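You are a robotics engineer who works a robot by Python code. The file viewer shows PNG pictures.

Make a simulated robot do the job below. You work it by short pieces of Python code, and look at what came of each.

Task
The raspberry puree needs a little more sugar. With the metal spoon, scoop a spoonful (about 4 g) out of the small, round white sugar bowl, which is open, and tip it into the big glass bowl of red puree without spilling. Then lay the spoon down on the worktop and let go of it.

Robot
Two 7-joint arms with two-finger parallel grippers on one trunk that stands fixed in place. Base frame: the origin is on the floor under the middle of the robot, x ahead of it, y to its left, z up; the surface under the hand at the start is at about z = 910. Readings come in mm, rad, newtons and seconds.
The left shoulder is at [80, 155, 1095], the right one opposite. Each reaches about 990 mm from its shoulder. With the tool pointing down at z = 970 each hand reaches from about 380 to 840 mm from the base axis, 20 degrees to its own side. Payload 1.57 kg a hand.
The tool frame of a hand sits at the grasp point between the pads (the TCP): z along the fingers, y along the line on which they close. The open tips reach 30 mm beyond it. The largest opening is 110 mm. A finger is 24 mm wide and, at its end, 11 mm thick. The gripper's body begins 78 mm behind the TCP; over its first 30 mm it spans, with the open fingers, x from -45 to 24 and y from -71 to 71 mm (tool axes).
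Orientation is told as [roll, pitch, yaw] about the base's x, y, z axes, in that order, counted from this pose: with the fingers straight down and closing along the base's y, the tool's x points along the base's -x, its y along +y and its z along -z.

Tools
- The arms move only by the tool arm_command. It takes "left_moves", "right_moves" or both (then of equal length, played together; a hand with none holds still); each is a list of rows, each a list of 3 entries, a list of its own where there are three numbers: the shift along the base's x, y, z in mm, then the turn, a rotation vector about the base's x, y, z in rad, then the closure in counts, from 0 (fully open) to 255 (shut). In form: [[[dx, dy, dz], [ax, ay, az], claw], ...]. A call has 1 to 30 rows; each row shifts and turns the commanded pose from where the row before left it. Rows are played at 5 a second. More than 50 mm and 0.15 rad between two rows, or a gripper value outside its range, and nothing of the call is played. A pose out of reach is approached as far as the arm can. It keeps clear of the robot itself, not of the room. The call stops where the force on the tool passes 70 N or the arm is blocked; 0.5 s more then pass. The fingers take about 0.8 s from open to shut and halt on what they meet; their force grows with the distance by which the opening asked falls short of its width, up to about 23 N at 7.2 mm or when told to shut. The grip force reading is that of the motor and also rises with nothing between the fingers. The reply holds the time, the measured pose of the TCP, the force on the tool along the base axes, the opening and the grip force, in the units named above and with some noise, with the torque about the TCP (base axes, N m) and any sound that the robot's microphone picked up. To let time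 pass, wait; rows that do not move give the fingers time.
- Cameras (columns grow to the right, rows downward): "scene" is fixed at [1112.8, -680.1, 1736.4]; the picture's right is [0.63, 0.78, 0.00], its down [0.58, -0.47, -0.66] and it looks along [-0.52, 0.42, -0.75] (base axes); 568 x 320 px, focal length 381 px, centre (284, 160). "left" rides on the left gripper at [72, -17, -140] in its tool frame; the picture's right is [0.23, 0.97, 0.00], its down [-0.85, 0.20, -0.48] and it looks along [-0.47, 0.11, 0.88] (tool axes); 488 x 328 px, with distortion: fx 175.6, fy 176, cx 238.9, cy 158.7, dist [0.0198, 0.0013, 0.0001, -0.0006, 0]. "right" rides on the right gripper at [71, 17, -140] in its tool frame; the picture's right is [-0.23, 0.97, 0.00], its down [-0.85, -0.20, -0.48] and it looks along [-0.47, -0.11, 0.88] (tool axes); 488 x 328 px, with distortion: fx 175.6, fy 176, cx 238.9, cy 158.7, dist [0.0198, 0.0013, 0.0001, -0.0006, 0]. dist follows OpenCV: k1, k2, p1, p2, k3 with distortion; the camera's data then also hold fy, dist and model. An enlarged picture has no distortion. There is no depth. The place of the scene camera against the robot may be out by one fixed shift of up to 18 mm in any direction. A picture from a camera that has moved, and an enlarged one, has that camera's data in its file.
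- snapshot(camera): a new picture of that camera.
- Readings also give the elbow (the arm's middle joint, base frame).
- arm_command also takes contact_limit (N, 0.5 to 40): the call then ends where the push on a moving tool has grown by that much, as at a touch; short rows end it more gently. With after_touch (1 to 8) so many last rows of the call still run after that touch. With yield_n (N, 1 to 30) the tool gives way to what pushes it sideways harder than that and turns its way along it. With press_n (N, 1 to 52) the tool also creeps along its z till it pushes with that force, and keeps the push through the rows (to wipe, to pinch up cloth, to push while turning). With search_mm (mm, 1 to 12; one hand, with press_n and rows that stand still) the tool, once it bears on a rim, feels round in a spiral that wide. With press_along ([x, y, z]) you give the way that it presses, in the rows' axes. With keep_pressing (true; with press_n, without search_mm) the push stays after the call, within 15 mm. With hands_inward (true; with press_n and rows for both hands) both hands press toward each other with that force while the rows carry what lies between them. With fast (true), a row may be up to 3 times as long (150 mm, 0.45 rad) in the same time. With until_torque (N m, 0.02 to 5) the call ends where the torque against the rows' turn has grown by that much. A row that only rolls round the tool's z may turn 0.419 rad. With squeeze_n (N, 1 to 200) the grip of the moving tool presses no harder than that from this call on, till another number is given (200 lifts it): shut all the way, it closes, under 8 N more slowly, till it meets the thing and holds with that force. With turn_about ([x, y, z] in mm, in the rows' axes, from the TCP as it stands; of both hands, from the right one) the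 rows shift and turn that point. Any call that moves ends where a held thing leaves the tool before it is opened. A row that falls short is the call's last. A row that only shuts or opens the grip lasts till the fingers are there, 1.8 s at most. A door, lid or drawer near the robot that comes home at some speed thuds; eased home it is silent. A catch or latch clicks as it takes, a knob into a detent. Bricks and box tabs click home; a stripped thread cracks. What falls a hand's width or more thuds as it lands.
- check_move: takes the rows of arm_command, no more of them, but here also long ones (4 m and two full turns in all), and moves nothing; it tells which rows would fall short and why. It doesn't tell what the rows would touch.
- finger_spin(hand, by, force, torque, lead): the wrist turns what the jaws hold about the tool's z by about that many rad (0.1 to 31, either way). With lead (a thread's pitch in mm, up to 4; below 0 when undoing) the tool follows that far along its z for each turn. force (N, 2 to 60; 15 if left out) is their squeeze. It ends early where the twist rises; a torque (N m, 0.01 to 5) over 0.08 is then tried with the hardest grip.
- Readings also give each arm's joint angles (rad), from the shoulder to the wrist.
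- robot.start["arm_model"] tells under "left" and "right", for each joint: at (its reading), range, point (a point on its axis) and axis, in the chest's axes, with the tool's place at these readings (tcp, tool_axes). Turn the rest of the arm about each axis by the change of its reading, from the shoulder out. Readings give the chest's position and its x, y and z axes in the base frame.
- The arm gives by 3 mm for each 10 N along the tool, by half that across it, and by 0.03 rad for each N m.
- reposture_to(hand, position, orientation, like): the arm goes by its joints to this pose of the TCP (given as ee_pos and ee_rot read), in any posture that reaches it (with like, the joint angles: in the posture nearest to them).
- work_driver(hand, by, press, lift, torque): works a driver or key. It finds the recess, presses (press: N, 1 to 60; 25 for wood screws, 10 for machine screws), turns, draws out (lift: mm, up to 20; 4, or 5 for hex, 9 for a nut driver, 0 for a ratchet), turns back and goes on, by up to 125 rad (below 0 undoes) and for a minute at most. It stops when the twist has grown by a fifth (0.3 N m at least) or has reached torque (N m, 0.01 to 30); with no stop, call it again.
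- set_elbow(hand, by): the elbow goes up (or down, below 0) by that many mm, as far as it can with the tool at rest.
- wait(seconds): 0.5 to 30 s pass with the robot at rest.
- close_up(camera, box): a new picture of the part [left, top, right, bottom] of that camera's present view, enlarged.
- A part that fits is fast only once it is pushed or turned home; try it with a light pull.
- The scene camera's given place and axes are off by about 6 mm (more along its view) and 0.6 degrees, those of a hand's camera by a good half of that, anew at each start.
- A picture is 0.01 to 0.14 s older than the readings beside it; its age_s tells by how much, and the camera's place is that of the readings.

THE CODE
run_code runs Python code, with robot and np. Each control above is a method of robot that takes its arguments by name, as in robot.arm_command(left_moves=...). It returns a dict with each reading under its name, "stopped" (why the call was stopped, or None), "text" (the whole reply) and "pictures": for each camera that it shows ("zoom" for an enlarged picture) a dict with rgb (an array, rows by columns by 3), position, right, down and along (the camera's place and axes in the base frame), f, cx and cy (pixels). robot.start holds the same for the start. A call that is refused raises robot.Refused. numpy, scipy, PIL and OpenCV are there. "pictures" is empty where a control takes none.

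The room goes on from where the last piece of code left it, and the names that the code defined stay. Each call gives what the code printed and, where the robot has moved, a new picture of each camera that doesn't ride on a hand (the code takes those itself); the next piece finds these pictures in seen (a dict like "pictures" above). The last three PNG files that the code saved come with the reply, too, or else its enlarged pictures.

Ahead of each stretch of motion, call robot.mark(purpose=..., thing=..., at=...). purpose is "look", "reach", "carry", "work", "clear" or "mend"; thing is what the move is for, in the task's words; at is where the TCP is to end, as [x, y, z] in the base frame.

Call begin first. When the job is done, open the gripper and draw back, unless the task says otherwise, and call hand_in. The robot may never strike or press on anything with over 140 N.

Request:
begin()

```text
The code runs in /workdir/runs/start0.
time_s: 0.0
left_ee_pos: [510.9, -50.7, 1191.7]
left_ee_rot: [0.0, 0.001, 0.001]
left_wrist_force: [-0.1, 0.6, -0.5]
left_wrist_torque: [-0.01, 0.0, 0.0]
left_opening: 109.9
left_finger_force: 0.1
left_joint angles: [-0.595, 0.304, -0.072, 1.546, -0.12, 1.375, 0.555]
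left_elbow: [209.2, 128.8, 1466.2]
right_ee_pos: [309.2, -410.8, 1179.7]
right_ee_rot: [0.0, 0.002, 0.001]
right_wrist_force: [0.3, -0.9, -0.5]
right_wrist_torque: [-0.01, 0.01, -0.01]
right_opening: 109.8
right_finger_force: 0.1
right_joint angles: [0.412, -0.23, -0.251, 1.977, -0.19, 1.293, -0.616]
right_elbow: [24.7, -205.8, 1482.2]
chest position: [81.8, -1.0, 1094.0]
chest axes: [[1.0, 0.0, -0.0022], [0.0, 1.0, 0.0008], [0.0022, -0.0008, 1.0]]
at 0 s; pictures: scene
```

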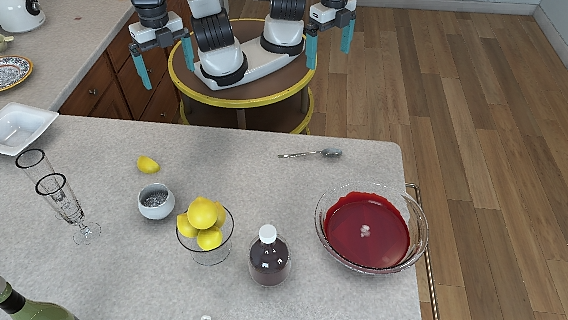

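```python
import numpy as np, cv2
from PIL import Image
print(robot.start.keys())
print(robot.start['arm_model'])
def save(p,name,s=1):
    im=Image.fromarray(p['rgb'])
    if s!=1: im=im.resize((int(im.width*s),int(im.height*s)),Image.LANCZOS)
    im.save(name)
r=robot.snapshot(camera='left'); L0=r['pictures']['left']; save(L0,'l0.png',2)
r=robot.snapshot(camera='right'); R0=r['pictures']['right']; save(R0,'r0.png',2)
r=robot.snapshot(camera='scene'); S0=r['pictures']['scene']; save(S0,'s0.png',2.5)
print({k:v for k,v in L0.items() if k!='rgb'})
print({k:v for k,v in S0.items() if k!='rgb'})
```

```text
dict_keys(['stopped', 'text', 'time_s', 'left_ee_pos', 'left_ee_rot', 'left_wrist_force', 'left_wrist_torque', 'left_opening', 'left_finger_force', 'left_joint angles', 'left_elbow', 'right_ee_pos', 'right_ee_rot', 'right_wrist_force', 'right_wrist_torque', 'right_opening', 'right_finger_force', 'right_joint angles', 'right_elbow', 'chest position', 'chest axes', 'pictures', 'arm_model'])
{'left': {'at': [-0.59568, 0.30299, -0.07173, 1.54566, -0.11973, 1.37462, 0.55432], 'range': [[-2.25147, 2.25147], [-1.46608, 2.05949], [-2.56563, 2.56563], [0.03491, 2.56563], [-2.86234, 2.86234], [-2.00713, 2.00713], [-3.00197, 3.00197]], 'point': [[-2.1, 131.9, -147.9], [-2.4, 155.9, 0.2], [26.4, 154.4, 114.2], [125.6, 131.1, 372.1], [227.1, 73.7, 388.3], [424.5, -48.5, 343.0], [424.7, -48.5, 273.0]], 'axis': [[-0.0022, 0.1601, 0.9871], [0.5613, 0.8171, -0.1313], [-0.2448, 0.0124, -0.9695], [0.5033, 0.8563, -0.1162], [-0.8346, 0.5165, 0.1915], [0.5264, 0.8502, 0.0011], [-0.0035, 0.0009, 1.0]], 'slides': [False, False, False, False, False, False, False], 'tcp': [425.3, -48.7, 100.0], 'tool_axes': [[-1.0, 0.0001, -0.0035], [0.0001, 1.0, -0.0009], [0.0035, -0.0009, -1.0]]}, 'right': {'at':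 [0.4112, -0.23091, -0.25185, 1.97728, -0.19007, 1.29311, -0.61593], 'range': [[-2.25147, 2.25147], [-1.46608, 2.05949], [-2.56563, 2.56563], [0.03491, 2.56563], [-2.86234, 2.86234], [-2.00713, 2.00713], [-3.00197, 3.00197]], 'point': [[-2.1, -130.3, -147.7], [-2.4, -154.1, 0.4], [-27.3, -161.6, 115.2], [-56.1, -203.6, 387.7], [35.5, -277.3, 393.9], [221.4, -408.8, 329.8], [221.6, -408.9, 259.8]], 'axis': [[0.0022, 0.1585, -0.9873], [0.3993, 0.9051, 0.1462], [-0.2119, -0.064, 0.9752], [0.609, 0.7717, 0.183], [0.7858, -0.5559, -0.2711], [0.5778, 0.8162, 0.0012], [0.0033, -0.0009, -1.0]], 'slides': [False, False, False, False, False, False, False], 'tcp': [222.2, -409.0, 86.8], 'tool_axes': [[-1.0, 0.0001, -0.0033], [0.0001, 1.0, -0.0009], [0.0033, -0.0009, -1.0]]}}
{'position': array([ 439.8,  -68.1, 1332.5]), 'right': array([-0.2258,  0.9742,  0.0022]), 'down': array([0.8554, 0.1973, 0.479 ]), 'along': array([ 0.4662,  0.11  , -0.8778]), 'f': 175.6, 'cx': 238.9, 'cy': 158.7, 'fy': 176.0, 'dist': array([ 0.0198,  0.0013,  0.0001, -0.0006,  0.    ]), 'model': 'radial', 'age_s': 0.04}
{'position': array([1112.8, -680.1, 1736.4]), 'right': array([0.6283, 0.7779, 0.    ]), 'down': array([ 0.5828, -0.4707, -0.6624]), 'along': array([-0.5153,  0.4162, -0.7492]), 'f': 381.3, 'cx': 284.0, 'cy': 160.0, 'age_s': 0.103}
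at 0 s; pictures: l0.png, r0.png, s0.png
```

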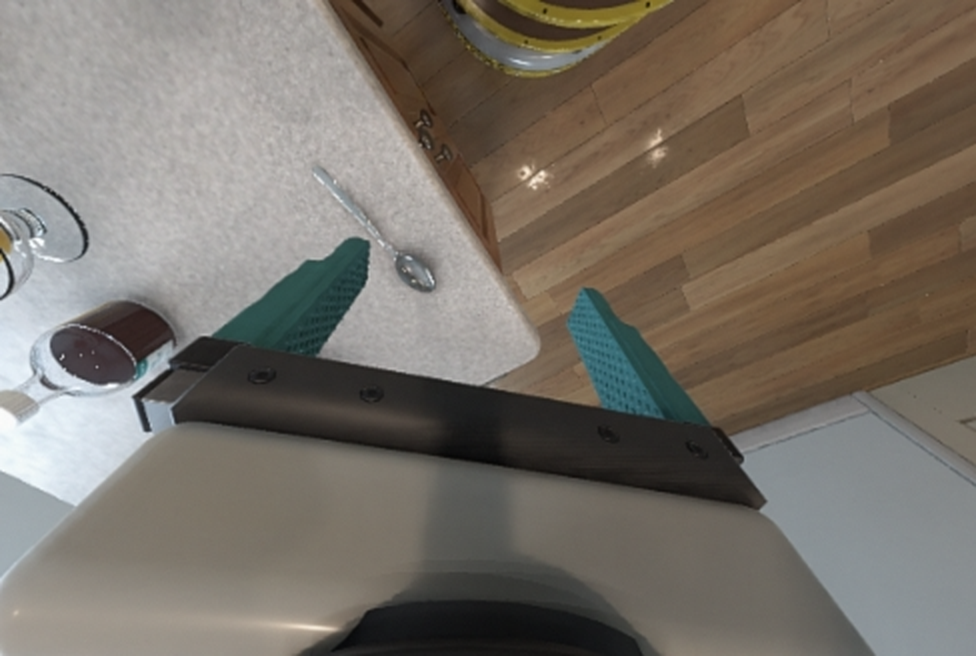

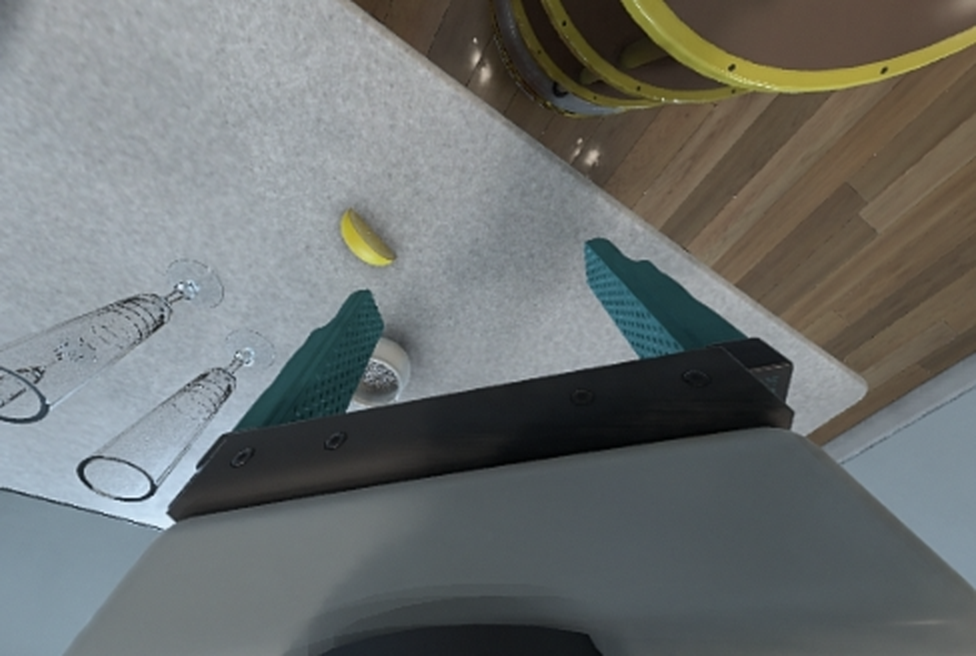

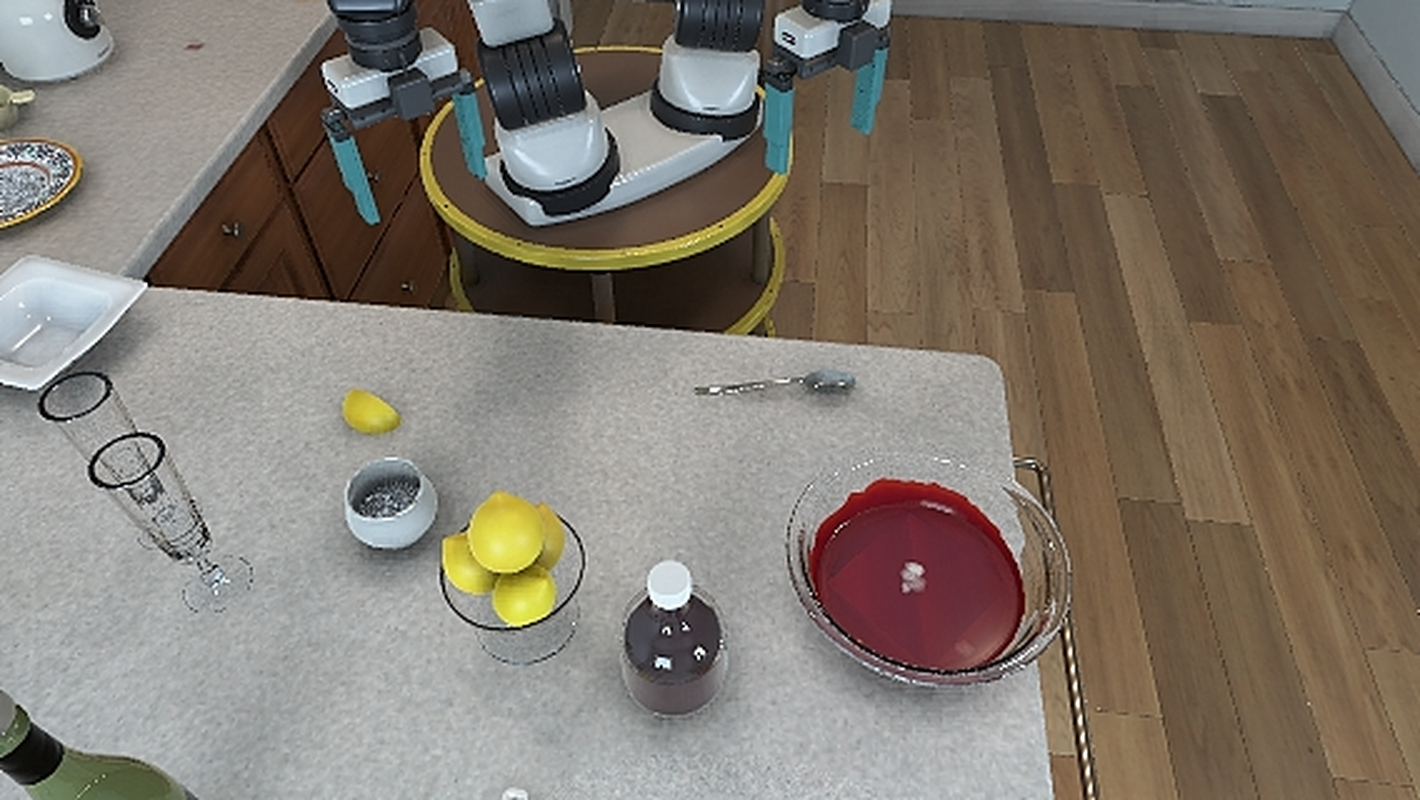

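```python
def cu(cam,box,name):
    r=robot.close_up(camera=cam,box=box); p=r['pictures']['zoom']; save(p,name); print(name,p['rgb'].shape,{k:v for k,v in p.items() if k!='rgb'}); return p
Zs=cu('scene',[265,125,360,180],'zs.png')
Zb=cu('scene',[110,170,205,228],'zb.png')
Zp=cu('scene',[290,165,460,285],'zp.png')
```

```text
zs.png (320, 568, 3) {'position': array([1112.8, -680.1, 1736.4]), 'right': array([0.6283, 0.7779, 0.    ]), 'down': array([ 0.5828, -0.4707, -0.6624]), 'along': array([-0.5153,  0.4162, -0.7492]), 'f': 2218.3, 'cx': 118.2, 'cy': 203.6, 'age_s': 0.103}
zb.png (320, 568, 3) {'position': array([1112.8, -680.1, 1736.4]), 'right': array([0.6283, 0.7779, 0.    ]), 'down': array([ 0.5828, -0.4707, -0.6624]), 'along': array([-0.5153,  0.4162, -0.7492]), 'f': 2103.5, 'cx': 981.9, 'cy': -55.2, 'age_s': 0.103}
zp.png (320, 568, 3) {'position': array([1112.8, -680.1, 1736.4]), 'right': array([0.6283, 0.7779, 0.    ]), 'down': array([ 0.5828, -0.4707, -0.6624]), 'along': array([-0.5153,  0.4162, -0.7492]), 'f': 1016.7, 'cx': 41.3, 'cy': -13.3, 'age_s': 0.103}
at 0 s; pictures: zs.png, zb.png, zp.png
```

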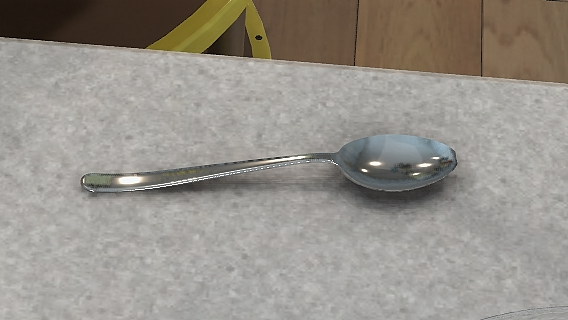

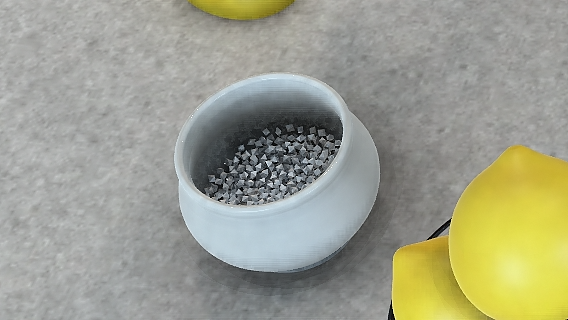

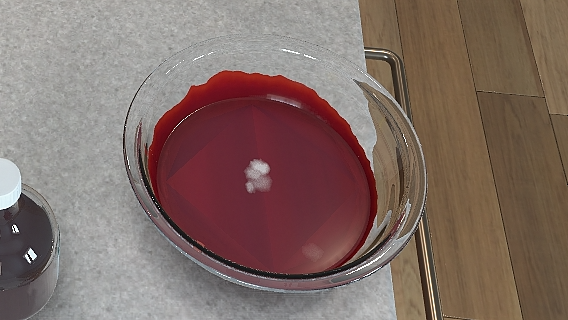

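```python
Zls=cu('left',[140,72,240,158],'zls.png')
Zrb=cu('right',[155,155,225,215],'zrb.png')
```

```text
zls.png (327, 488, 3) {'position': array([ 439.8,  -68.1, 1332.5]), 'right': array([-0.2258,  0.9742,  0.0022]), 'down': array([0.8554, 0.1973, 0.479 ]), 'along': array([ 0.4662,  0.11  , -0.8778]), 'f': 673.8, 'cx': 430.1, 'cy': 330.2, 'age_s': 0.04}
zrb.png (327, 488, 3) {'position': array([ 236.1, -394. , 1320.1]), 'right': array([ 2.273e-01,  9.738e-01, -4.000e-04]), 'down': array([ 0.8561, -0.1996,  0.4767]), 'along': array([ 0.4641, -0.1086, -0.8791]), 'f': 962.2, 'cx': 510.5, 'cy': 20.1, 'age_s': 0.039}
at 0 s; pictures: zls.png, zrb.png
```

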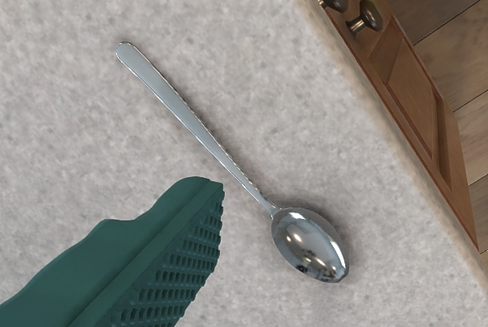

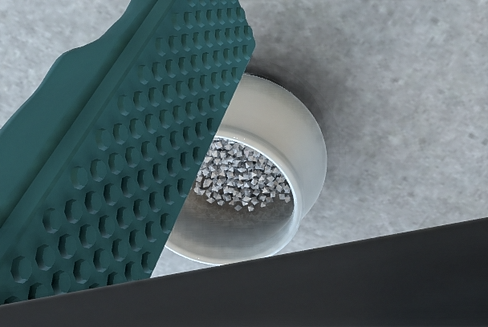

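```python
def ray(p,u,v):
    if 'dist' in p and p.get('dist') is not None:
        K=np.array([[p['f'],0,p['cx']],[0,p.get('fy',p['f']),p['cy']],[0,0,1]])
        x,y=cv2.undistortPoints(np.array([[[u,v]]],float),K,np.array(p['dist']))[0,0]
    else:
        x,y=(u-p['cx'])/p['f'],(v-p['cy'])/p['f']
    d=np.array(p['along'])+x*np.array(p['right'])+y*np.array(p['down'])
    return np.array(p['position'],float),d/np.linalg.norm(d)
def onz(p,u,v,z):
    o,d=ray(p,u,v); return o+d*(z-o[2])/d[2]
def proj(p,X):
    X=np.atleast_2d(X)-np.array(p['position'])
    x=X@p['right']/(X@p['along']); y=X@p['down']/(X@p['along'])
    if 'dist' in p and p.get('dist') is not None:
        k1,k2,p1,p2,k3=p['dist']; r2=x*x+y*y; c=1+k1*r2+k2*r2**2+k3*r2**3
        x,y=x*c+2*p1*x*y+p2*(r2+2*x*x), y*c+p1*(r2+2*y*y)+2*p2*x*y
        return np.c_[x*p['f']+p['cx'],y*p['fy']+p['cy']]
    return np.c_[x*p['f']+p['cx'],y*p['f']+p['cy']]
def tri(*obs):
    A=np.zeros((3,3));b=np.zeros(3);rs=[]
    for p,u,v in obs:
        o,d=ray(p,u,v);M=np.eye(3)-np.outer(d,d);A+=M;b+=M@o;rs.append((o,M))
    X=np.linalg.solve(A,b)
    return X,[round(float(np.linalg.norm(M@(X-o))),1) for o,M in rs]
np.set_printoptions(precision=1,suppress=True)
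print('handle end',tri((Zs,82,182),(Zls,120,44)))
print('tip',tri((Zs,457,160),(Zls,343,279)))
print('neck',tri((Zs,336,157),(Zls,275,212)))
for z in (910,920):
  print(z,onz(Zs,82,182,z),onz(Zs,457,160,z),onz(Zls,120,44,z),onz(Zls,343,279,z))
print('lemon',tri((S0,148,165),(R0,184,119)))
for z in (960,970,980):
  print(z,onz(Zb,262,141,z),onz(Zrb,225,196,z))
Zs2=cu('scene',[310,140,350,166],'zs2.png')
Zls2=cu('left',[185,118,230,152],'zls2.png')
```

```text
handle end (array([ 521.8, -229.6,  913.3]), [2.8, 2.8])
tip (array([634.9, -80.1, 921.6]), [2.5, 2.5])
neck (array([ 597.5, -128.7,  925.7]), [3.1, 3.1])
910 [ 521.7 -226.1  910. ] [629.2 -69.1 910. ] [ 520.5 -232.9  910. ] [638.6 -82.4 910. ]
920 [ 528.9 -231.5  920. ] [635.1 -76.5 920. ] [ 518.6 -229.   920. ] [633.9 -82.  920. ]
lemon (array([ 319.5, -540.1,  917.4]), [3.9, 3.9])
960 [ 465.7 -578.6  960. ] [ 487.7 -591.4  960. ]
970 [ 474.  -579.9  970. ] [ 480.7 -585.9  970. ]
980 [ 482.3 -581.2  980. ] [ 473.7 -580.4  980. ]
zs2.png (320, 568, 3) {'position': array([1112.8, -680.1, 1736.4]), 'right': array([0.6, 0.8, 0. ]), 'down': array([ 0.6, -0.5, -0.7]), 'along': array([-0.5,  0.4, -0.7]), 'f': 4692.5, 'cx': -282.2, 'cy': 246.2, 'age_s': 0.103}
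zls2.png (327, 488, 3) {'position': array([ 439.8,  -68.1, 1332.5]), 'right': array([-0.2,  1. ,  0. ]), 'down': array([0.9, 0.2, 0.5]), 'along': array([ 0.5,  0.1, -0.9]), 'f': 1694.3, 'cx': 546.1, 'cy': 391.4, 'age_s': 0.04}
at 0 s; pictures: zs2.png, zls2.png
```

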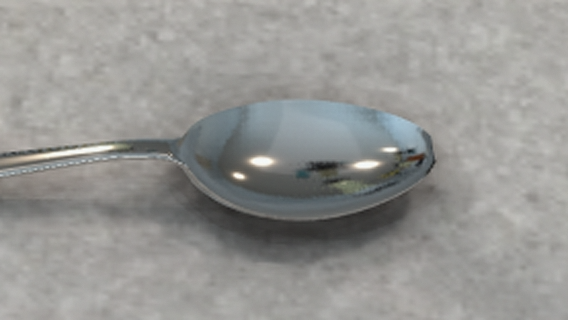

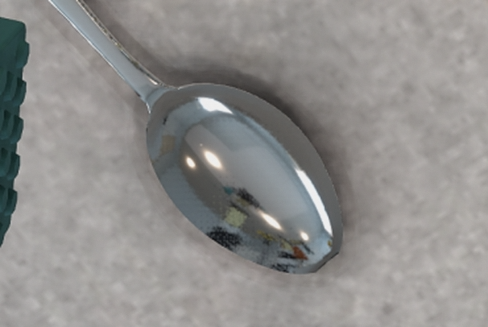

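```python
np.set_printoptions(precision=3,suppress=True)
def cu(cam,box,name,s=2):
    r=robot.close_up(camera=cam,box=box); p=r['pictures']['zoom']; save(p,name,s); return p
save(Zb,'zb.png',2.5); save(Zrb,'zrb.png',2.5)
Zm=cu('scene',[0,130,310,305],'zm.png',2.5)
print(robot.start['text']); print(robot.start['right_wrist_force'],robot.start['right_wrist_torque'])
```

```text
time_s: 0.0
left_ee_pos: [510.9, -50.7, 1191.7]
left_ee_rot: [0.0, 0.001, 0.001]
left_wrist_force: [-0.1, 0.6, -0.5]
left_wrist_torque: [-0.01, 0.0, 0.0]
left_opening: 109.9
left_finger_force: 0.1
left_joint angles: [-0.595, 0.304, -0.072, 1.546, -0.12, 1.375, 0.555]
left_elbow: [209.2, 128.8, 1466.2]
right_ee_pos: [309.2, -410.8, 1179.7]
right_ee_rot: [0.0, 0.002, 0.001]
right_wrist_force: [0.3, -0.9, -0.5]
right_wrist_torque: [-0.01, 0.01, -0.01]
right_opening: 109.8
right_finger_force: 0.1
right_joint angles: [0.412, -0.23, -0.251, 1.977, -0.19, 1.293, -0.616]
right_elbow: [24.7, -205.8, 1482.2]
chest position: [81.8, -1.0, 1094.0]
chest axes: [[1.0, 0.0, -0.0022], [0.0, 1.0, 0.0008], [0.0022, -0.0008, 1.0]]
[0.3, -0.9, -0.5] [-0.01, 0.01, -0.01]
at 0 s; pictures: zb.png, zrb.png, zm.png
```

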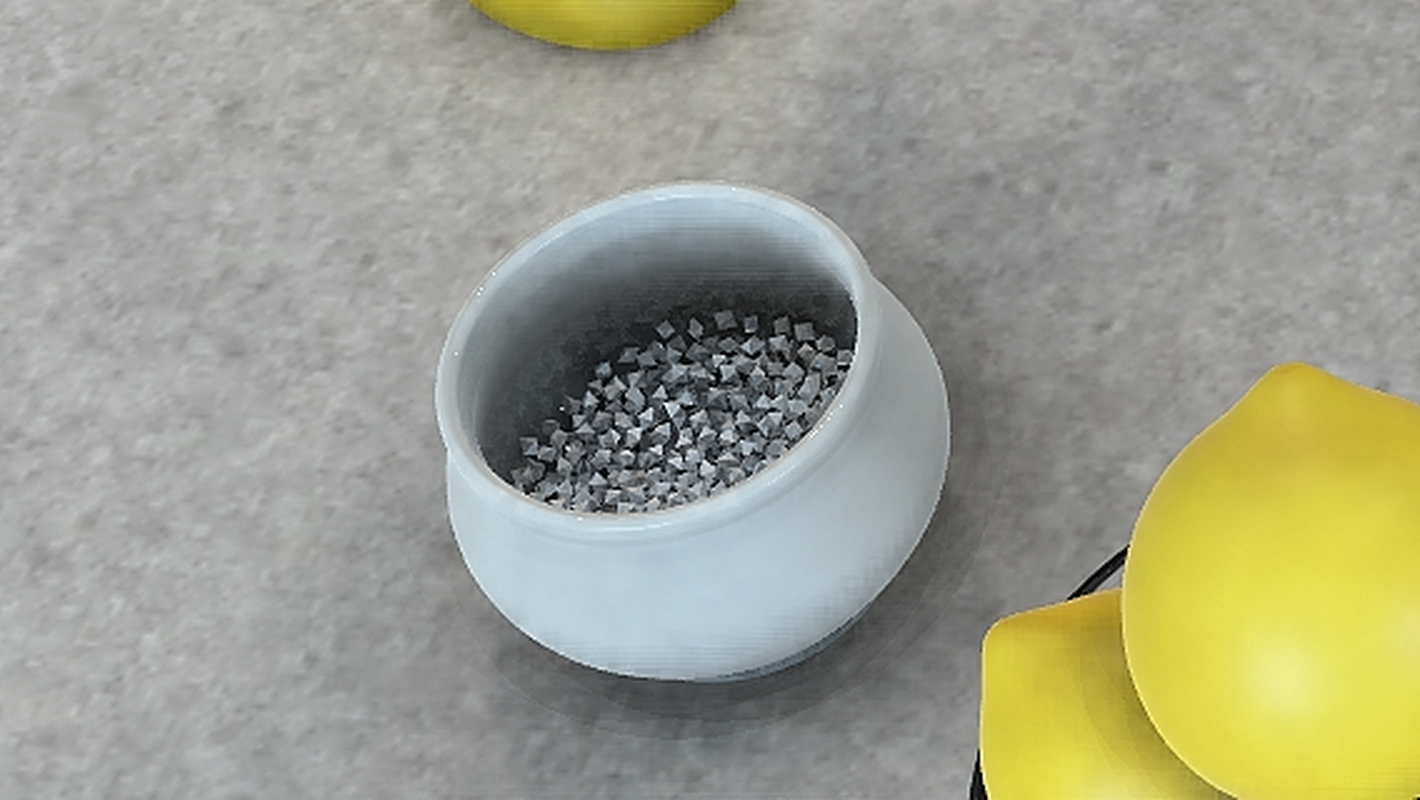

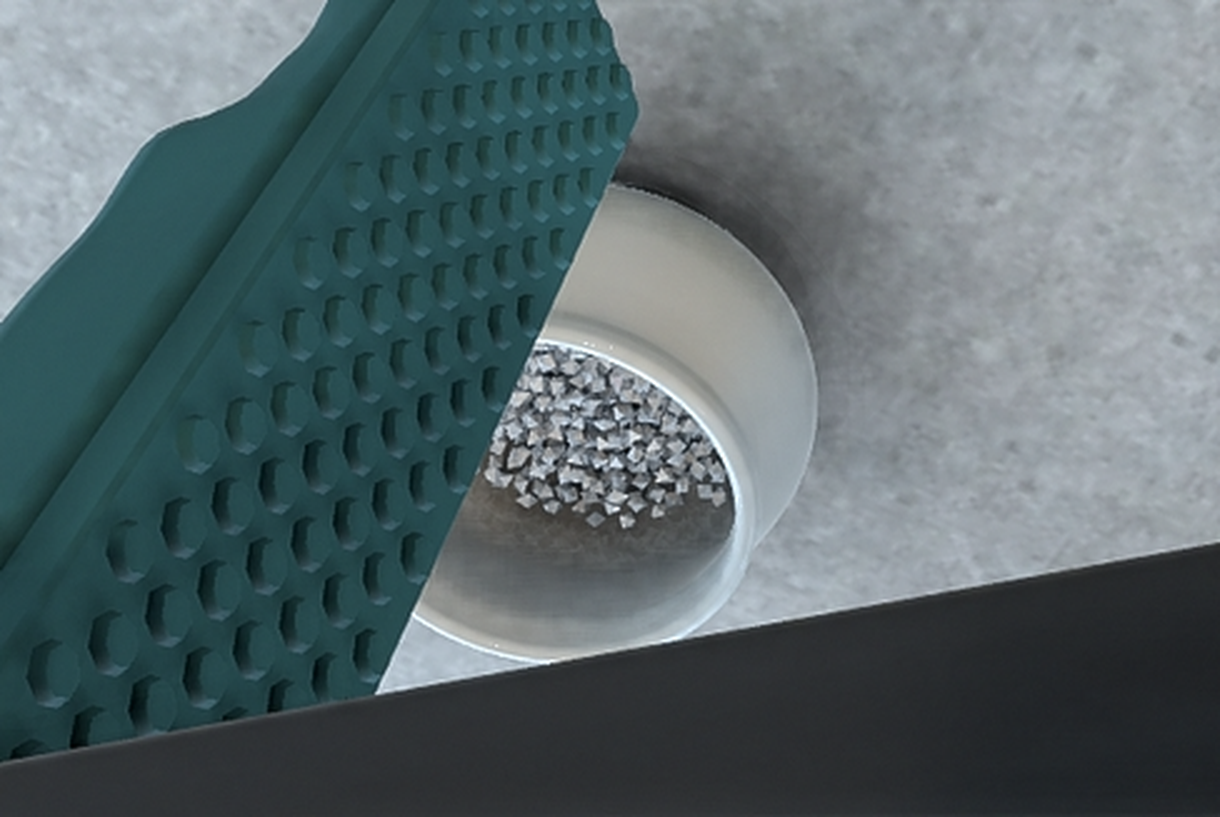

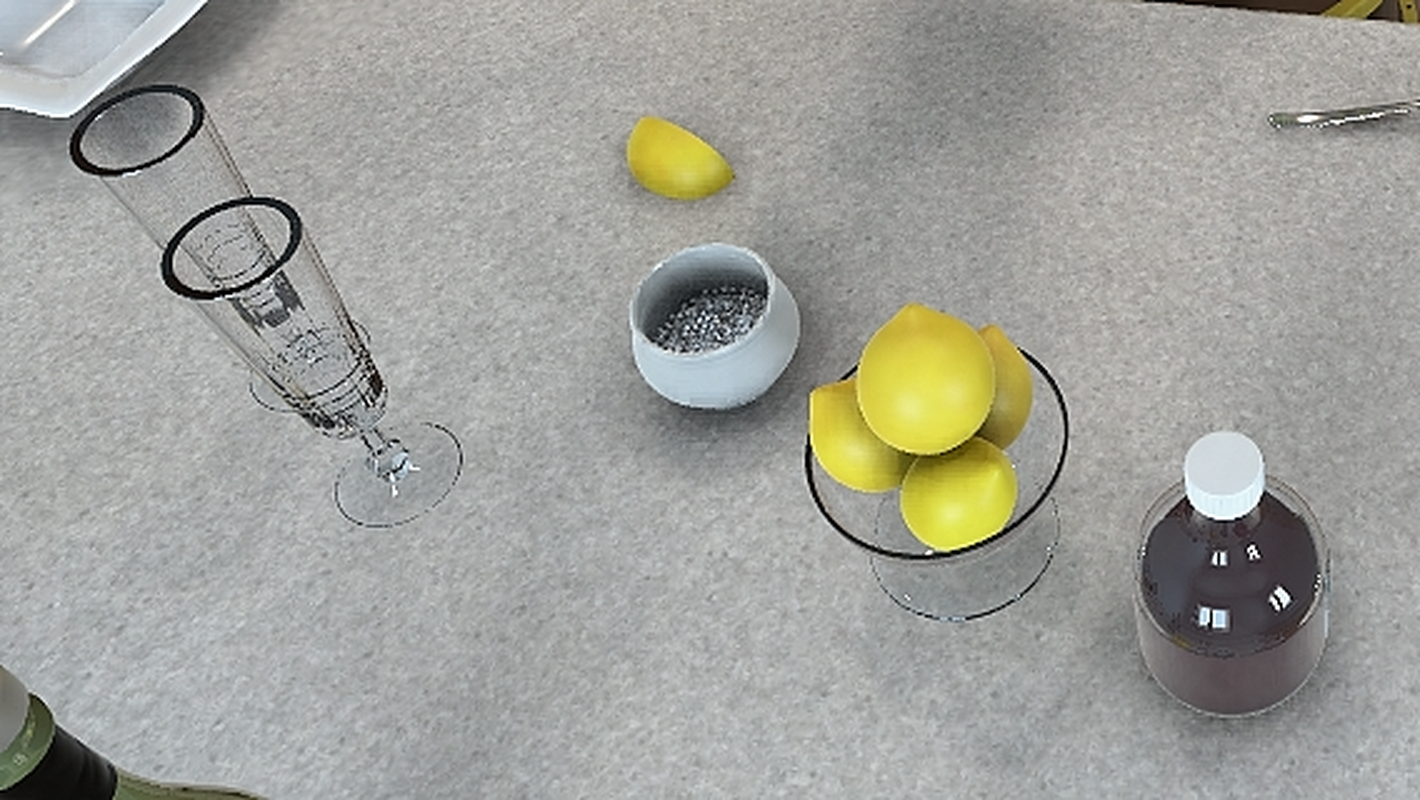

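```python
from scipy.optimize import least_squares
def up(pts,s): return (np.array(pts,float)+0.5)/s-0.5
def circ(p,pts,z):
    P=np.array([onz(p,u,v,z)[:2] for u,v in pts])
    f=lambda q: np.linalg.norm(P-q[:2],axis=1)-q[2]
    s=least_squares(f,[*P.mean(0),40]); return s.x,np.std(s.fun)
rimS=up([(436,400),(448,335),(490,272),(560,218),(640,187),(710,180),(780,192),(840,228),(872,280),(873,340),(845,410),(780,475),(700,518),(620,532),(540,522),(470,480)],2.5)
rimSi=up([(457,400),(470,335),(510,278),(570,232),(645,203),(710,196),(775,208),(828,243),(856,295),(853,360),(815,428),(760,473),(690,505),(620,516),(550,505),(490,470)],2.5)
rimRi=up([(545,343),(600,353),(660,385),(710,435),(735,500),(725,565),(680,622),(600,655),(520,655),(460,637),(418,610)],2.5)
for z in (965,970,975,980,985):
    print(z,circ(Zb,rimS,z),circ(Zb,rimSi,z),circ(Zrb,rimRi,z))
# puree bowl
rimP=[(124,140),(135,98),(170,60),(215,39),(260,34),(310,43),(360,68),(402,108),(424,160),(424,215),(398,262),(350,286),(300,291),(240,283),(190,256),(148,210),(130,175)]
for z in (980,1000,1020): print('puree rim',z,circ(Zp,rimP,z))
sur=[(158,180),(170,135),(205,107),(255,97),(305,110),(350,145),(371,195),(360,245)]
for z in (940,950,960,970): print('puree surf',z,circ(Zp,sur,z))
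print('lemon foot',circ(Zm,up([(872,560),(900,603),(955,620),(1020,595),(1058,535),(1050,495)],2.5),912))
for z in (1020,1040,1060): print('lemon rim',z,circ(Zm,up([(807,460),(830,520),(920,556),(1010,528),(1066,440),(1050,380),(1025,352)],2.5),z))
print('flute1',circ(Zm,up([(335,490),(380,526),(440,502),(463,455),(435,423)],2.5),912))
print('flute1 top',tri((Zm,*up([(232,247)],2.5)[0]),(R0,59,238)),tri((Zm,*up([(137,130)],2.5)[0]),(R0,3,197)))
print('bottle',onz(Zm,*up([(1230,640)],2.5)[0],915),tri((Zm,*up([(1224,462)],2.5)[0]),(L0,2,205)))
print('edge',[onz(S0,u,v,910) for u,v in [(60,115),(200,125),(390,141),(402,160),(420,315)]])
```

```text
965 (array([ 469.528, -578.769,   39.089]), np.float64(0.23129787304839586)) (array([ 470.056, -578.528,   35.547]), np.float64(0.1361532664195758)) (array([ 485.699, -594.906,   37.735]), np.float64(0.47321151885928336))
970 (array([ 473.698, -579.425,   38.836]), np.float64(0.22979866464127288)) (array([ 474.222, -579.186,   35.316]), np.float64(0.13527075885916767)) (array([ 482.185, -592.077,   37.204]), np.float64(0.4665484448117093))
975 (array([ 477.867, -580.082,   38.582]), np.float64(0.22829945623418801)) (array([ 478.388, -579.844,   35.086]), np.float64(0.13438825129876217)) (array([ 478.67 , -589.248,   36.673]), np.float64(0.4598853707641133))
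980 (array([ 482.037, -580.739,   38.329]), np.float64(0.22680024782706998)) (array([ 482.554, -580.503,   34.855]), np.float64(0.1335057437383516)) (array([ 475.156, -586.419,   36.141]), np.float64(0.4532222967165344))
985 (array([ 486.206, -581.396,   38.076]), np.float64(0.22530103941997492)) (array([ 486.72 , -581.161,   34.625]), np.float64(0.13262323617794902)) (array([ 471.641, -583.591,   35.61 ]), np.float64(0.44655922266895437))
puree rim 980 (array([ 868.298, -221.791,  129.729]), np.float64(1.2193353343132032))
puree rim 1000 (array([ 874.763, -233.909,  126.299]), np.float64(1.1870948442467564))
puree rim 1020 (array([ 881.228, -246.027,  122.869]), np.float64(1.154854354180303))
puree surf 940 (array([ 872.593, -230.89 ,   94.307]), np.float64(0.31487170083018834))
puree surf 950 (array([ 875.609, -236.53 ,   93.122]), np.float64(0.31091801297443794))
puree surf 960 (array([ 878.625, -242.171,   91.938]), np.float64(0.3069643251187031))
puree surf 970 (array([ 881.641, -247.811,   90.754]), np.float64(0.3030106372629848))
lemon foot (array([ 651.091, -533.209,   48.673]), np.float64(0.35134797689309266))
lemon rim 1020 (array([ 660.918, -536.152,   61.187]), np.float64(0.39016860963001454))
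lemon rim 1040 (array([ 673.533, -540.17 ,   59.479]), np.float64(0.37927613029918517))
lemon rim 1060 (array([ 686.148, -544.189,   57.771]), np.float64(0.3683836509683663))
flute1 (array([ 428.328, -751.125,   32.568]), np.float64(0.25921085660466586))
flute1 top (array([ 426.919, -752.778, 1111.5  ]), [2.9, 2.9]) (array([ 329.018, -764.614, 1113.711]), [1.4, 1.4])
bottle [ 787.447 -461.778  915.   ] (array([ 780.119, -453.44 , 1067.262]), [0.3, 0.3])
edge [array([ -61.092, -661.919,  910.   ]), array([ 263.816, -334.322,  910.   ]), array([686.239,  76.739, 910.   ]), array([758.876,  44.528, 910.   ]), array([1068.748, -272.514,  910.   ])]
at 0 s; pictures: none, as the robot has not moved
```

```python
gS=up([(517,478),(529,446),(570,405),(603,370),(629,354),(666,328),(696,326),(725,319),(751,323),(783,326),(805,331),(826,345)],2.5)
gR=up([(490,478),(527,500),(550,507),(596,520),(627,521),(657,512),(683,488),(717,498)],2.5)
cS=circ(Zb,rimSi,977)[0]; cR=circ(Zrb,rimRi,977)[0]; print(cS,cR)
for z in (925,930,935,940,945,950):
    print(z,np.round([np.linalg.norm(onz(Zb,u,v,z)[:2]-cS[:2]) for u,v in gS]),np.round([np.linalg.norm(onz(Zrb,u,v,z)[:2]-cR[:2]) for u,v in gR]))
# silhouette: each ray gives r(z) upper bound
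sil=up([(447,480),(460,545),(500,612),(570,660),(650,679),(720,681),(790,657),(860,612),(915,540),(945,470),(948,400),(925,335),(885,287)],2.5)
silR=up([(615,185),(690,208),(760,262),(805,335),(818,410),(803,480),(765,538)],2.5)
for z in range(910,980,5):
    print(z,round(min(np.linalg.norm(onz(Zb,u,v,z)[:2]-cS[:2]) for u,v in sil),1),round(min(np.linalg.norm(onz(Zrb,u,v,z)[:2]-cR[:2]) for u,v in silR),1))
Zg=cu('scene',[142,188,172,206],'zg.png')
Zg2=cu('right',[180,176,204,196],'zg2.png')
print(Zg['f'],Zg2['f'])
```

```text
[ 480.054 -580.108   34.994] [ 477.265 -588.117   36.46 ]
925 [43. 45. 44. 46. 47. 49. 47. 47. 45. 44. 43. 41.] [46. 47. 47. 47. 47. 45. 40. 45.]
930 [40. 41. 40. 42. 42. 45. 43. 43. 41. 41. 40. 38.] [41. 42. 42. 43. 43. 41. 37. 42.]
935 [38. 38. 37. 38. 38. 40. 39. 39. 38. 37. 37. 35.] [37. 38. 38. 39. 39. 37. 33. 39.]
940 [35. 35. 33. 34. 34. 36. 35. 35. 34. 34. 34. 32.] [33. 33. 33. 34. 35. 34. 31. 36.]
945 [33. 33. 30. 30. 30. 32. 30. 31. 30. 30. 31. 30.] [28. 29. 29. 30. 31. 30. 28. 34.]
950 [32. 30. 26. 26. 26. 28. 26. 27. 27. 28. 28. 29.] [24. 24. 24. 26. 27. 27. 26. 33.]
910 23.7 26.2
915 27.4 29.4
920 31.1 32.7
925 34.8 36.0
930 37.6 39.3
935 40.2 42.7
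940 42.8 44.8
945 43.9 45.6
950 43.7 45.3
955 42.5 43.7
960 41.2 42.5
965 40.3 41.7
970 39.9 41.3
975 39.8 41.4
6100.2 2750.6
at 0 s; pictures: zg.png, zg2.png
```

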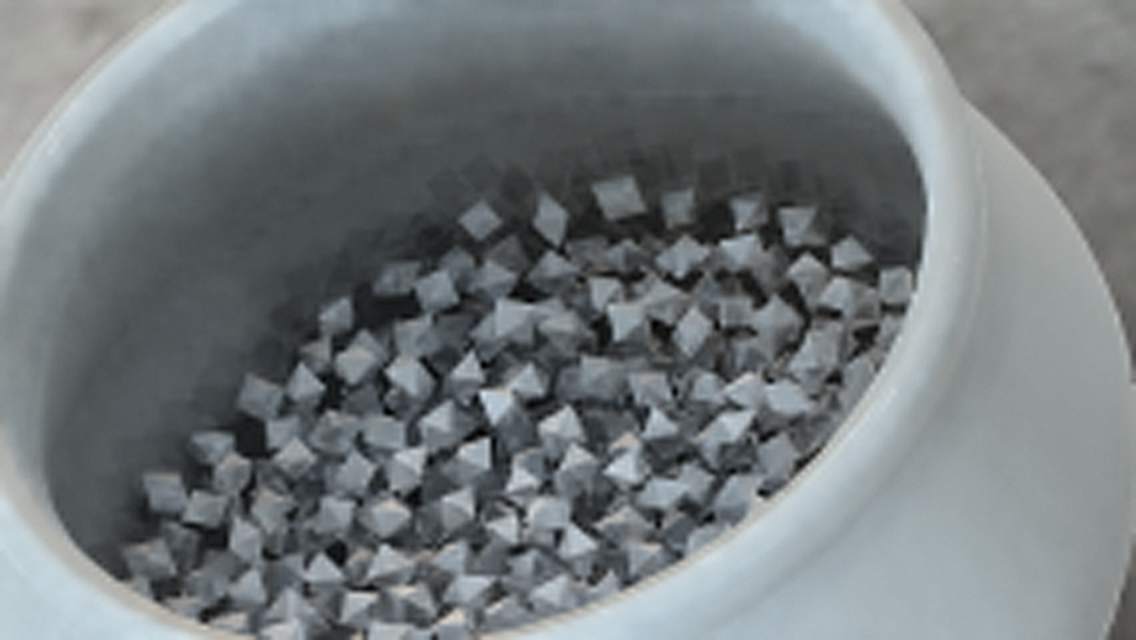

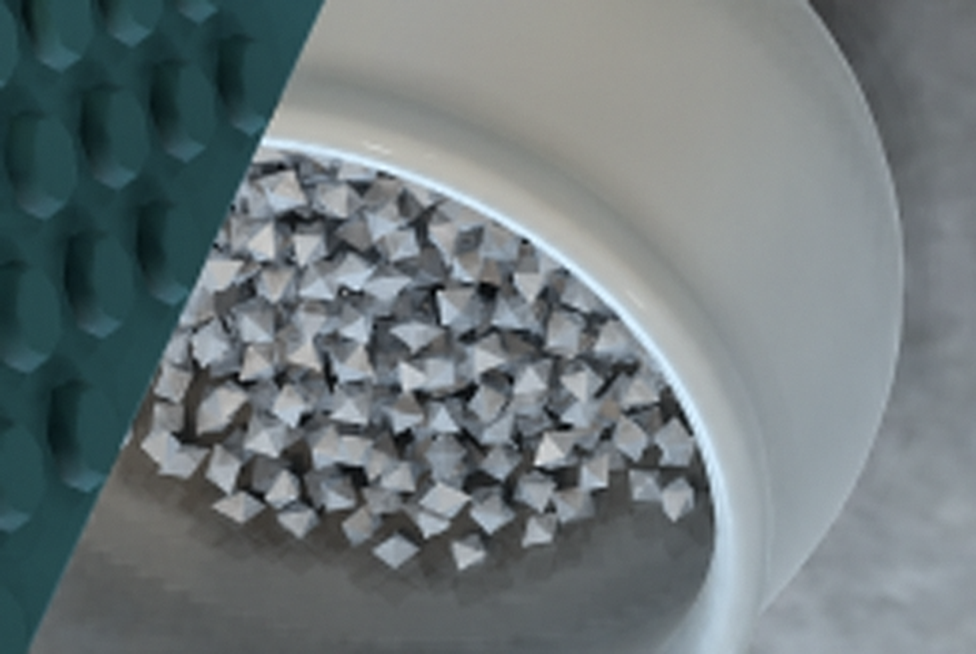

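```python
Zf=cu('right',[280,108,360,188],'zf.png',2.5)
Zs3=cu('scene',[272,135,348,175],'zs3.png',2.5)
Zls3=cu('left',[148,78,228,152],'zls3.png',2.5)
print(Zf['f'],Zs3['f'],Zls3['f'])
```

```text
721.6 2849.5 781.9
at 0 s; pictures: zf.png, zs3.png, zls3.png
```

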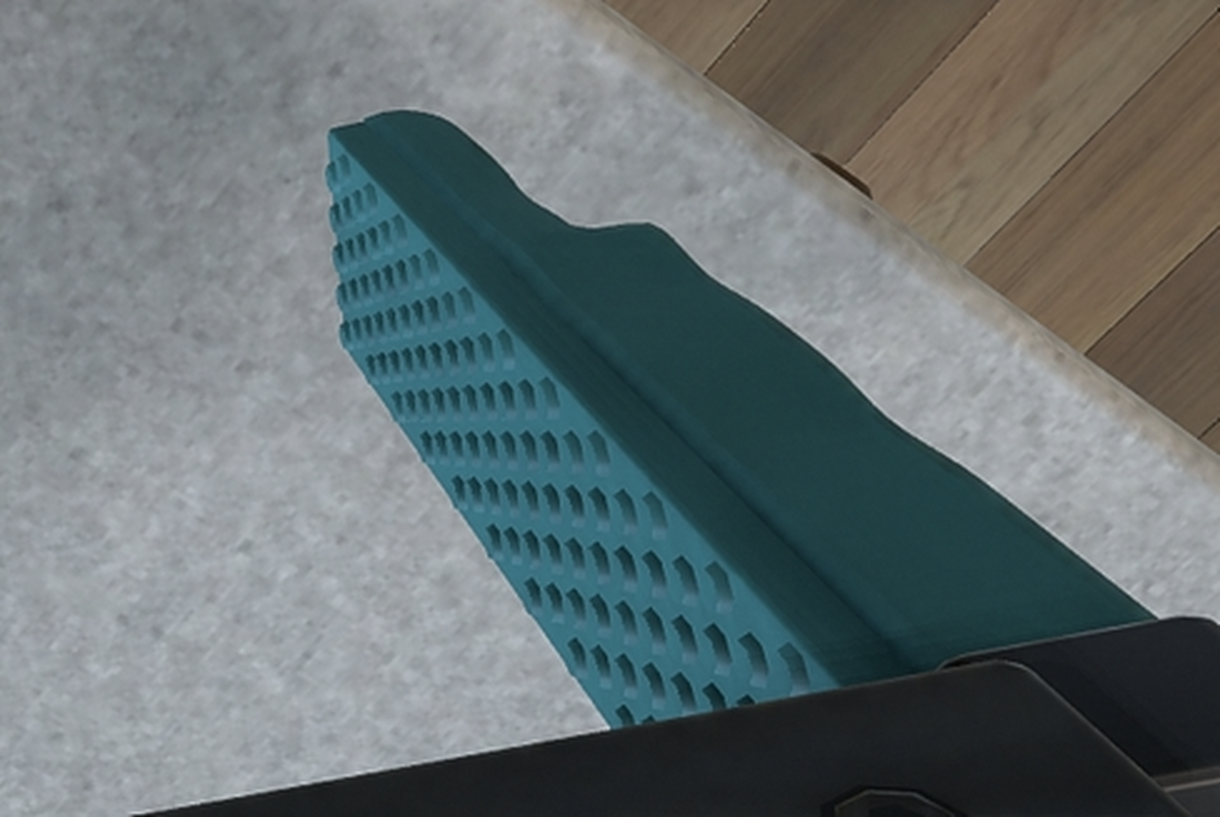

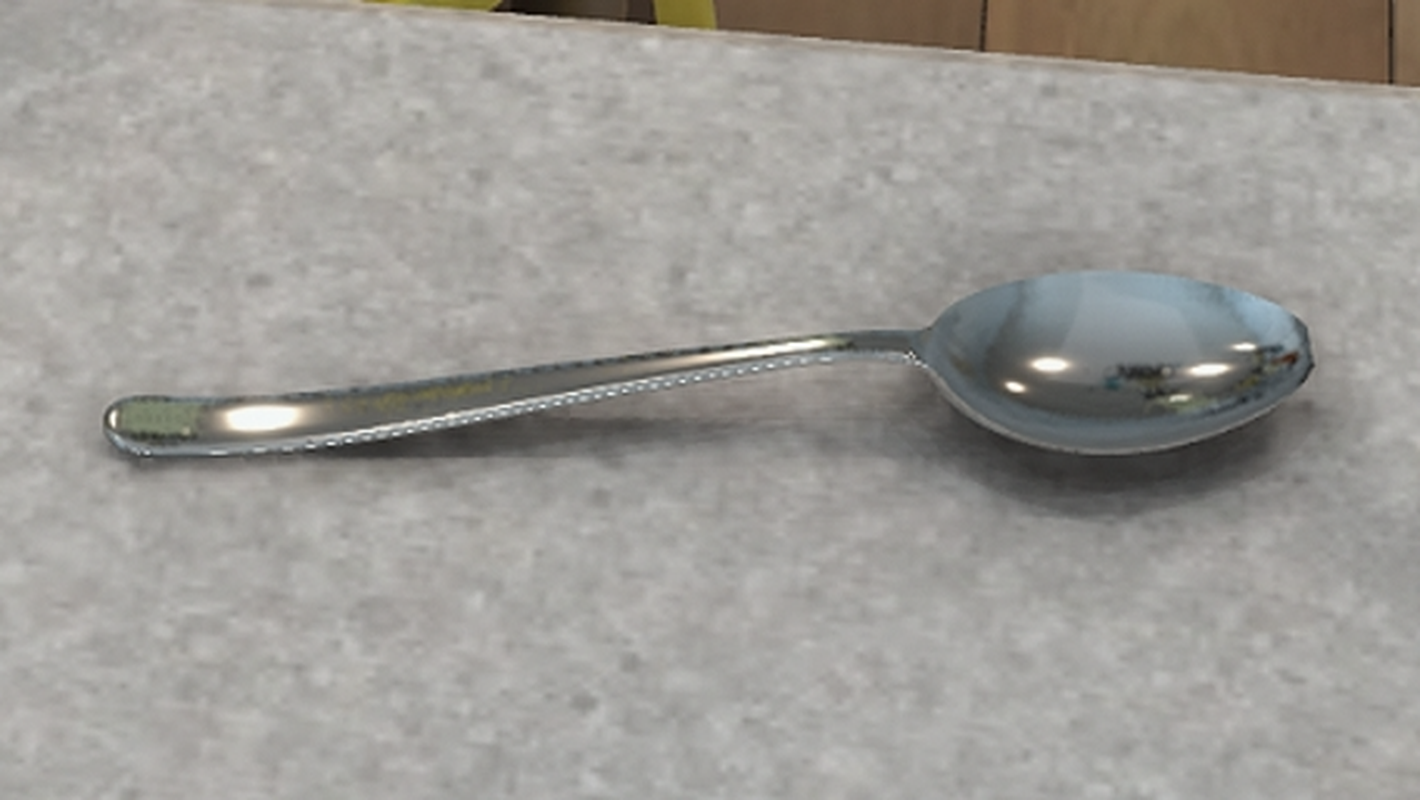

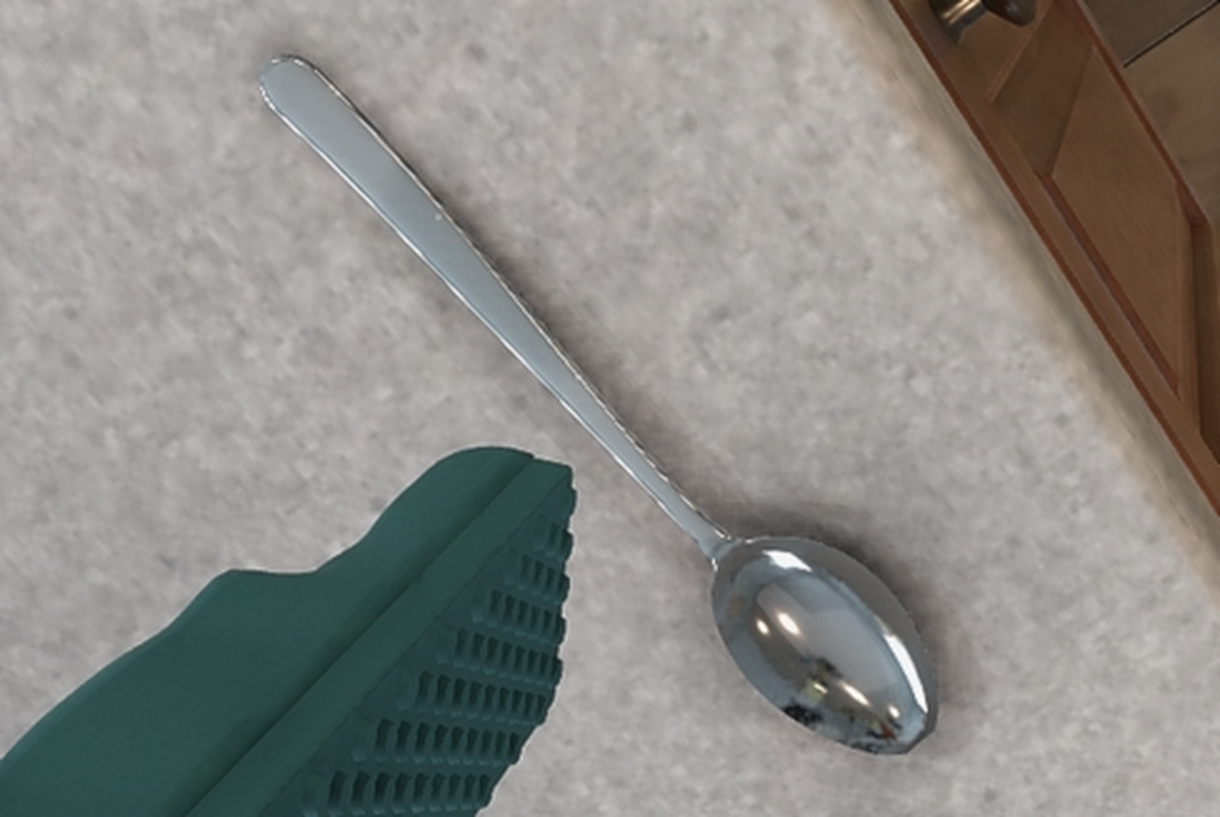

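```python
from scipy.spatial.transform import Rotation as Rot
R_0=np.diag([-1.,1,-1])
def Rtool(rpy): return Rot.from_euler('xyz',rpy).as_matrix()@R_0
def pose(r,h='right'): return np.array(r[h+'_ee_pos'],float),Rtool(r[h+'_ee_rot'])
p0,Rr=pose(robot.start)
def onplane(p,u,v,X0,n):
    o,d=ray(p,u,v); return o+d*((X0-o)@n)/(d@n)
for uv in up([(330,130),(342,347),(612,728),(838,682)],2.5):
    X=onplane(Zf,*uv,p0+Rr@[0,55.5,0],Rr[:,1]); print('pad',Rr.T@(X-p0))
print(proj(Zf,[p0+Rr@[12,55,30],p0+Rr@[-12,55,30]])*2.5)
E,e1=tri((Zs3,*up([(104,422)],2.5)[0]),(Zls3,*up([(272,62)],2.5)[0]))
T,e2=tri((Zs3,*up([(1313,347)],2.5)[0]),(Zls3,*up([(921,742)],2.5)[0]))
N,e3=tri((Zs3,*up([(925,345)],2.5)[0]),(Zls3,*up([(724,553)],2.5)[0]))
print(E,e1,T,e2,N,e3)
# plane from the left camera points at the triangulated heights
El=onz(Zls3,*up([(272,62)],2.5)[0],E[2]);Tl=onz(Zls3,*up([(921,742)],2.5)[0],T[2]);print(El,Tl)
Es=onz(Zs3,*up([(104,422)],2.5)[0],E[2]);Ts=onz(Zs3,*up([(1313,347)],2.5)[0],T[2]);print(Es,Ts)
for A,B in((El,Tl),(Es,Ts)):
    d=B-A;print(np.degrees(np.arctan2(d[1],d[0])),np.linalg.norm(d))
h=(Tl-El);h[2]=0;h/=np.linalg.norm(h);n=np.cross([0,0,1],h)
for uv in up([(104,422),(160,421),(260,418),(360,408),(460,394),(560,378),(660,363),(760,349),(840,342),(925,343),(1110,360),(1313,347)],2.5):
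    X=onplane(Zs3,*uv,Es,n);print(round((X-Es)@h,1),round(X[2],1))
for a,b in [((275,112),(320,75)),((380,218),(420,185)),((480,318),(510,291)),((580,420),(603,400)),((680,525),(700,508)),((765,700),(890,592))]:
    A=onz(Zls3,*up([a],2.5)[0],920);B=onz(Zls3,*up([b],2.5)[0],920);print('s',round((A-El)@h),round((B-El)@h),'w',round((A-B)@n,1))
```

```text
pad [14.372 55.5   24.992]
pad [-9.575 55.5   28.257]
pad [ -8.688  55.5   -39.402]
pad [ 14.296  55.5   -67.317]
[[312.429 138.819]
 [333.805 361.725]]
[ 521.488 -229.904  913.813] [2.5, 2.5] [634.136 -79.871 922.34 ] [2.8, 2.8] [ 597.875 -128.686  925.959] [2.8, 2.8]
[ 519.747 -231.777  913.813] [632.216 -82.031 922.34 ]
[ 523.534 -228.347  913.813] [635.341 -77.185 922.34 ]
53.09104899671441 187.47284074879573
53.51128830252689 188.21075978791197
0.0 913.8
8.7 913.7
24.3 913.8
39.8 915.5
55.3 918.1
70.8 921.2
86.2 924.1
101.5 926.7
113.9 927.8
127.1 927.1
156.2 922.1
187.7 923.8
s 7 9 w -12.2
s 33 35 w -11.2
s 59 60 w -8.9
s 87 87 w -6.9
s 117 117 w -6.1
s 157 157 w -39.8
at 0 s; pictures: none, as the robot has not moved
```

```python
import time
t=time.time();r=robot.snapshot(camera='right');print(time.time()-t,[k for k in r.keys()],r['text'])
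AM=robot.start['arm_model']['right']
CH=np.array(robot.start['chest position']);CA=np.array(robot.start['chest axes']).T
def fk(q,full=False):
    R=np.eye(3);t=np.zeros(3);pts=[]
    for i in range(7):
        a=np.array(AM['axis'][i]);a=a/np.linalg.norm(a);c=np.array(AM['point'][i])
        pts.append(CH+CA@(R@c+t))
        Ri=Rot.from_rotvec(a*(q[i]-AM['at'][i])).as_matrix()
        t=R@(c-Ri@c)+t;R=R@Ri
    P=CH+CA@(R@np.array(AM['tcp'])+t);Rt=CA@R@np.array(AM['tool_axes']).T
    return (P,Rt,np.array(pts)) if full else (P,Rt)
q0=np.array(robot.start['right_joint angles']);print(fk(q0,True))
```

```text
0.791907548904419 ['stopped', 'text', 'taken', 'pictures'] taken
(array([ 304.398, -410.114, 1179.83 ]), array([[-1.   , -0.   ,  0.001],
       [-0.   ,  1.   , -0.   ],
       [-0.001, -0.   , -1.   ]]), array([[  79.375, -131.182,  946.2  ],
       [  79.401, -155.1  , 1094.282],
       [  54.858, -162.718, 1209.151],
       [  26.909, -204.991, 1481.698],
       [ 118.535, -278.685, 1487.575],
       [ 304.266, -410.11 , 1422.832],
       [ 304.274, -410.154, 1352.832]]))
at 0 s; pictures: none, as the robot has not moved
```

```python
Zf2=cu('right',[130,135,210,215],'zf2.png',2.5)
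im=Zf2['rgb'].astype(float);im=np.clip((im/255)**0.6*255,0,255).astype(np.uint8);Image.fromarray(im).resize((1220,817),Image.LANCZOS).save('zf2.png')
Zh=cu('scene',[115,25,215,95],'zh.png',2.5)
Zh2=cu('scene',[285,10,375,75],'zh2.png',2.5)
print(proj(Zf2,[p0+Rr@[12,-55,30],p0+Rr@[-12,-55,30]])*2.5)
pl,Rl=pose(robot.start,'left')
for Z,p,R in((Zh,p0,Rr),(Zh2,pl,Rl)):
    print(proj(Z,[p+R@[x,y,30] for y in(-55,55) for x in(12,-12)])*2.5)
```

```text
[[769.043 100.87 ]
 [850.073 296.903]]
[[482.529 681.471]
 [531.879 735.303]
 [930.148 494.101]
 [982.809 543.071]]
[[434.638 668.504]
 [511.092 721.014]
 [810.563 485.057]
 [888.13  532.985]]
at 0 s; pictures: zf2.png, zh.png, zh2.png
```

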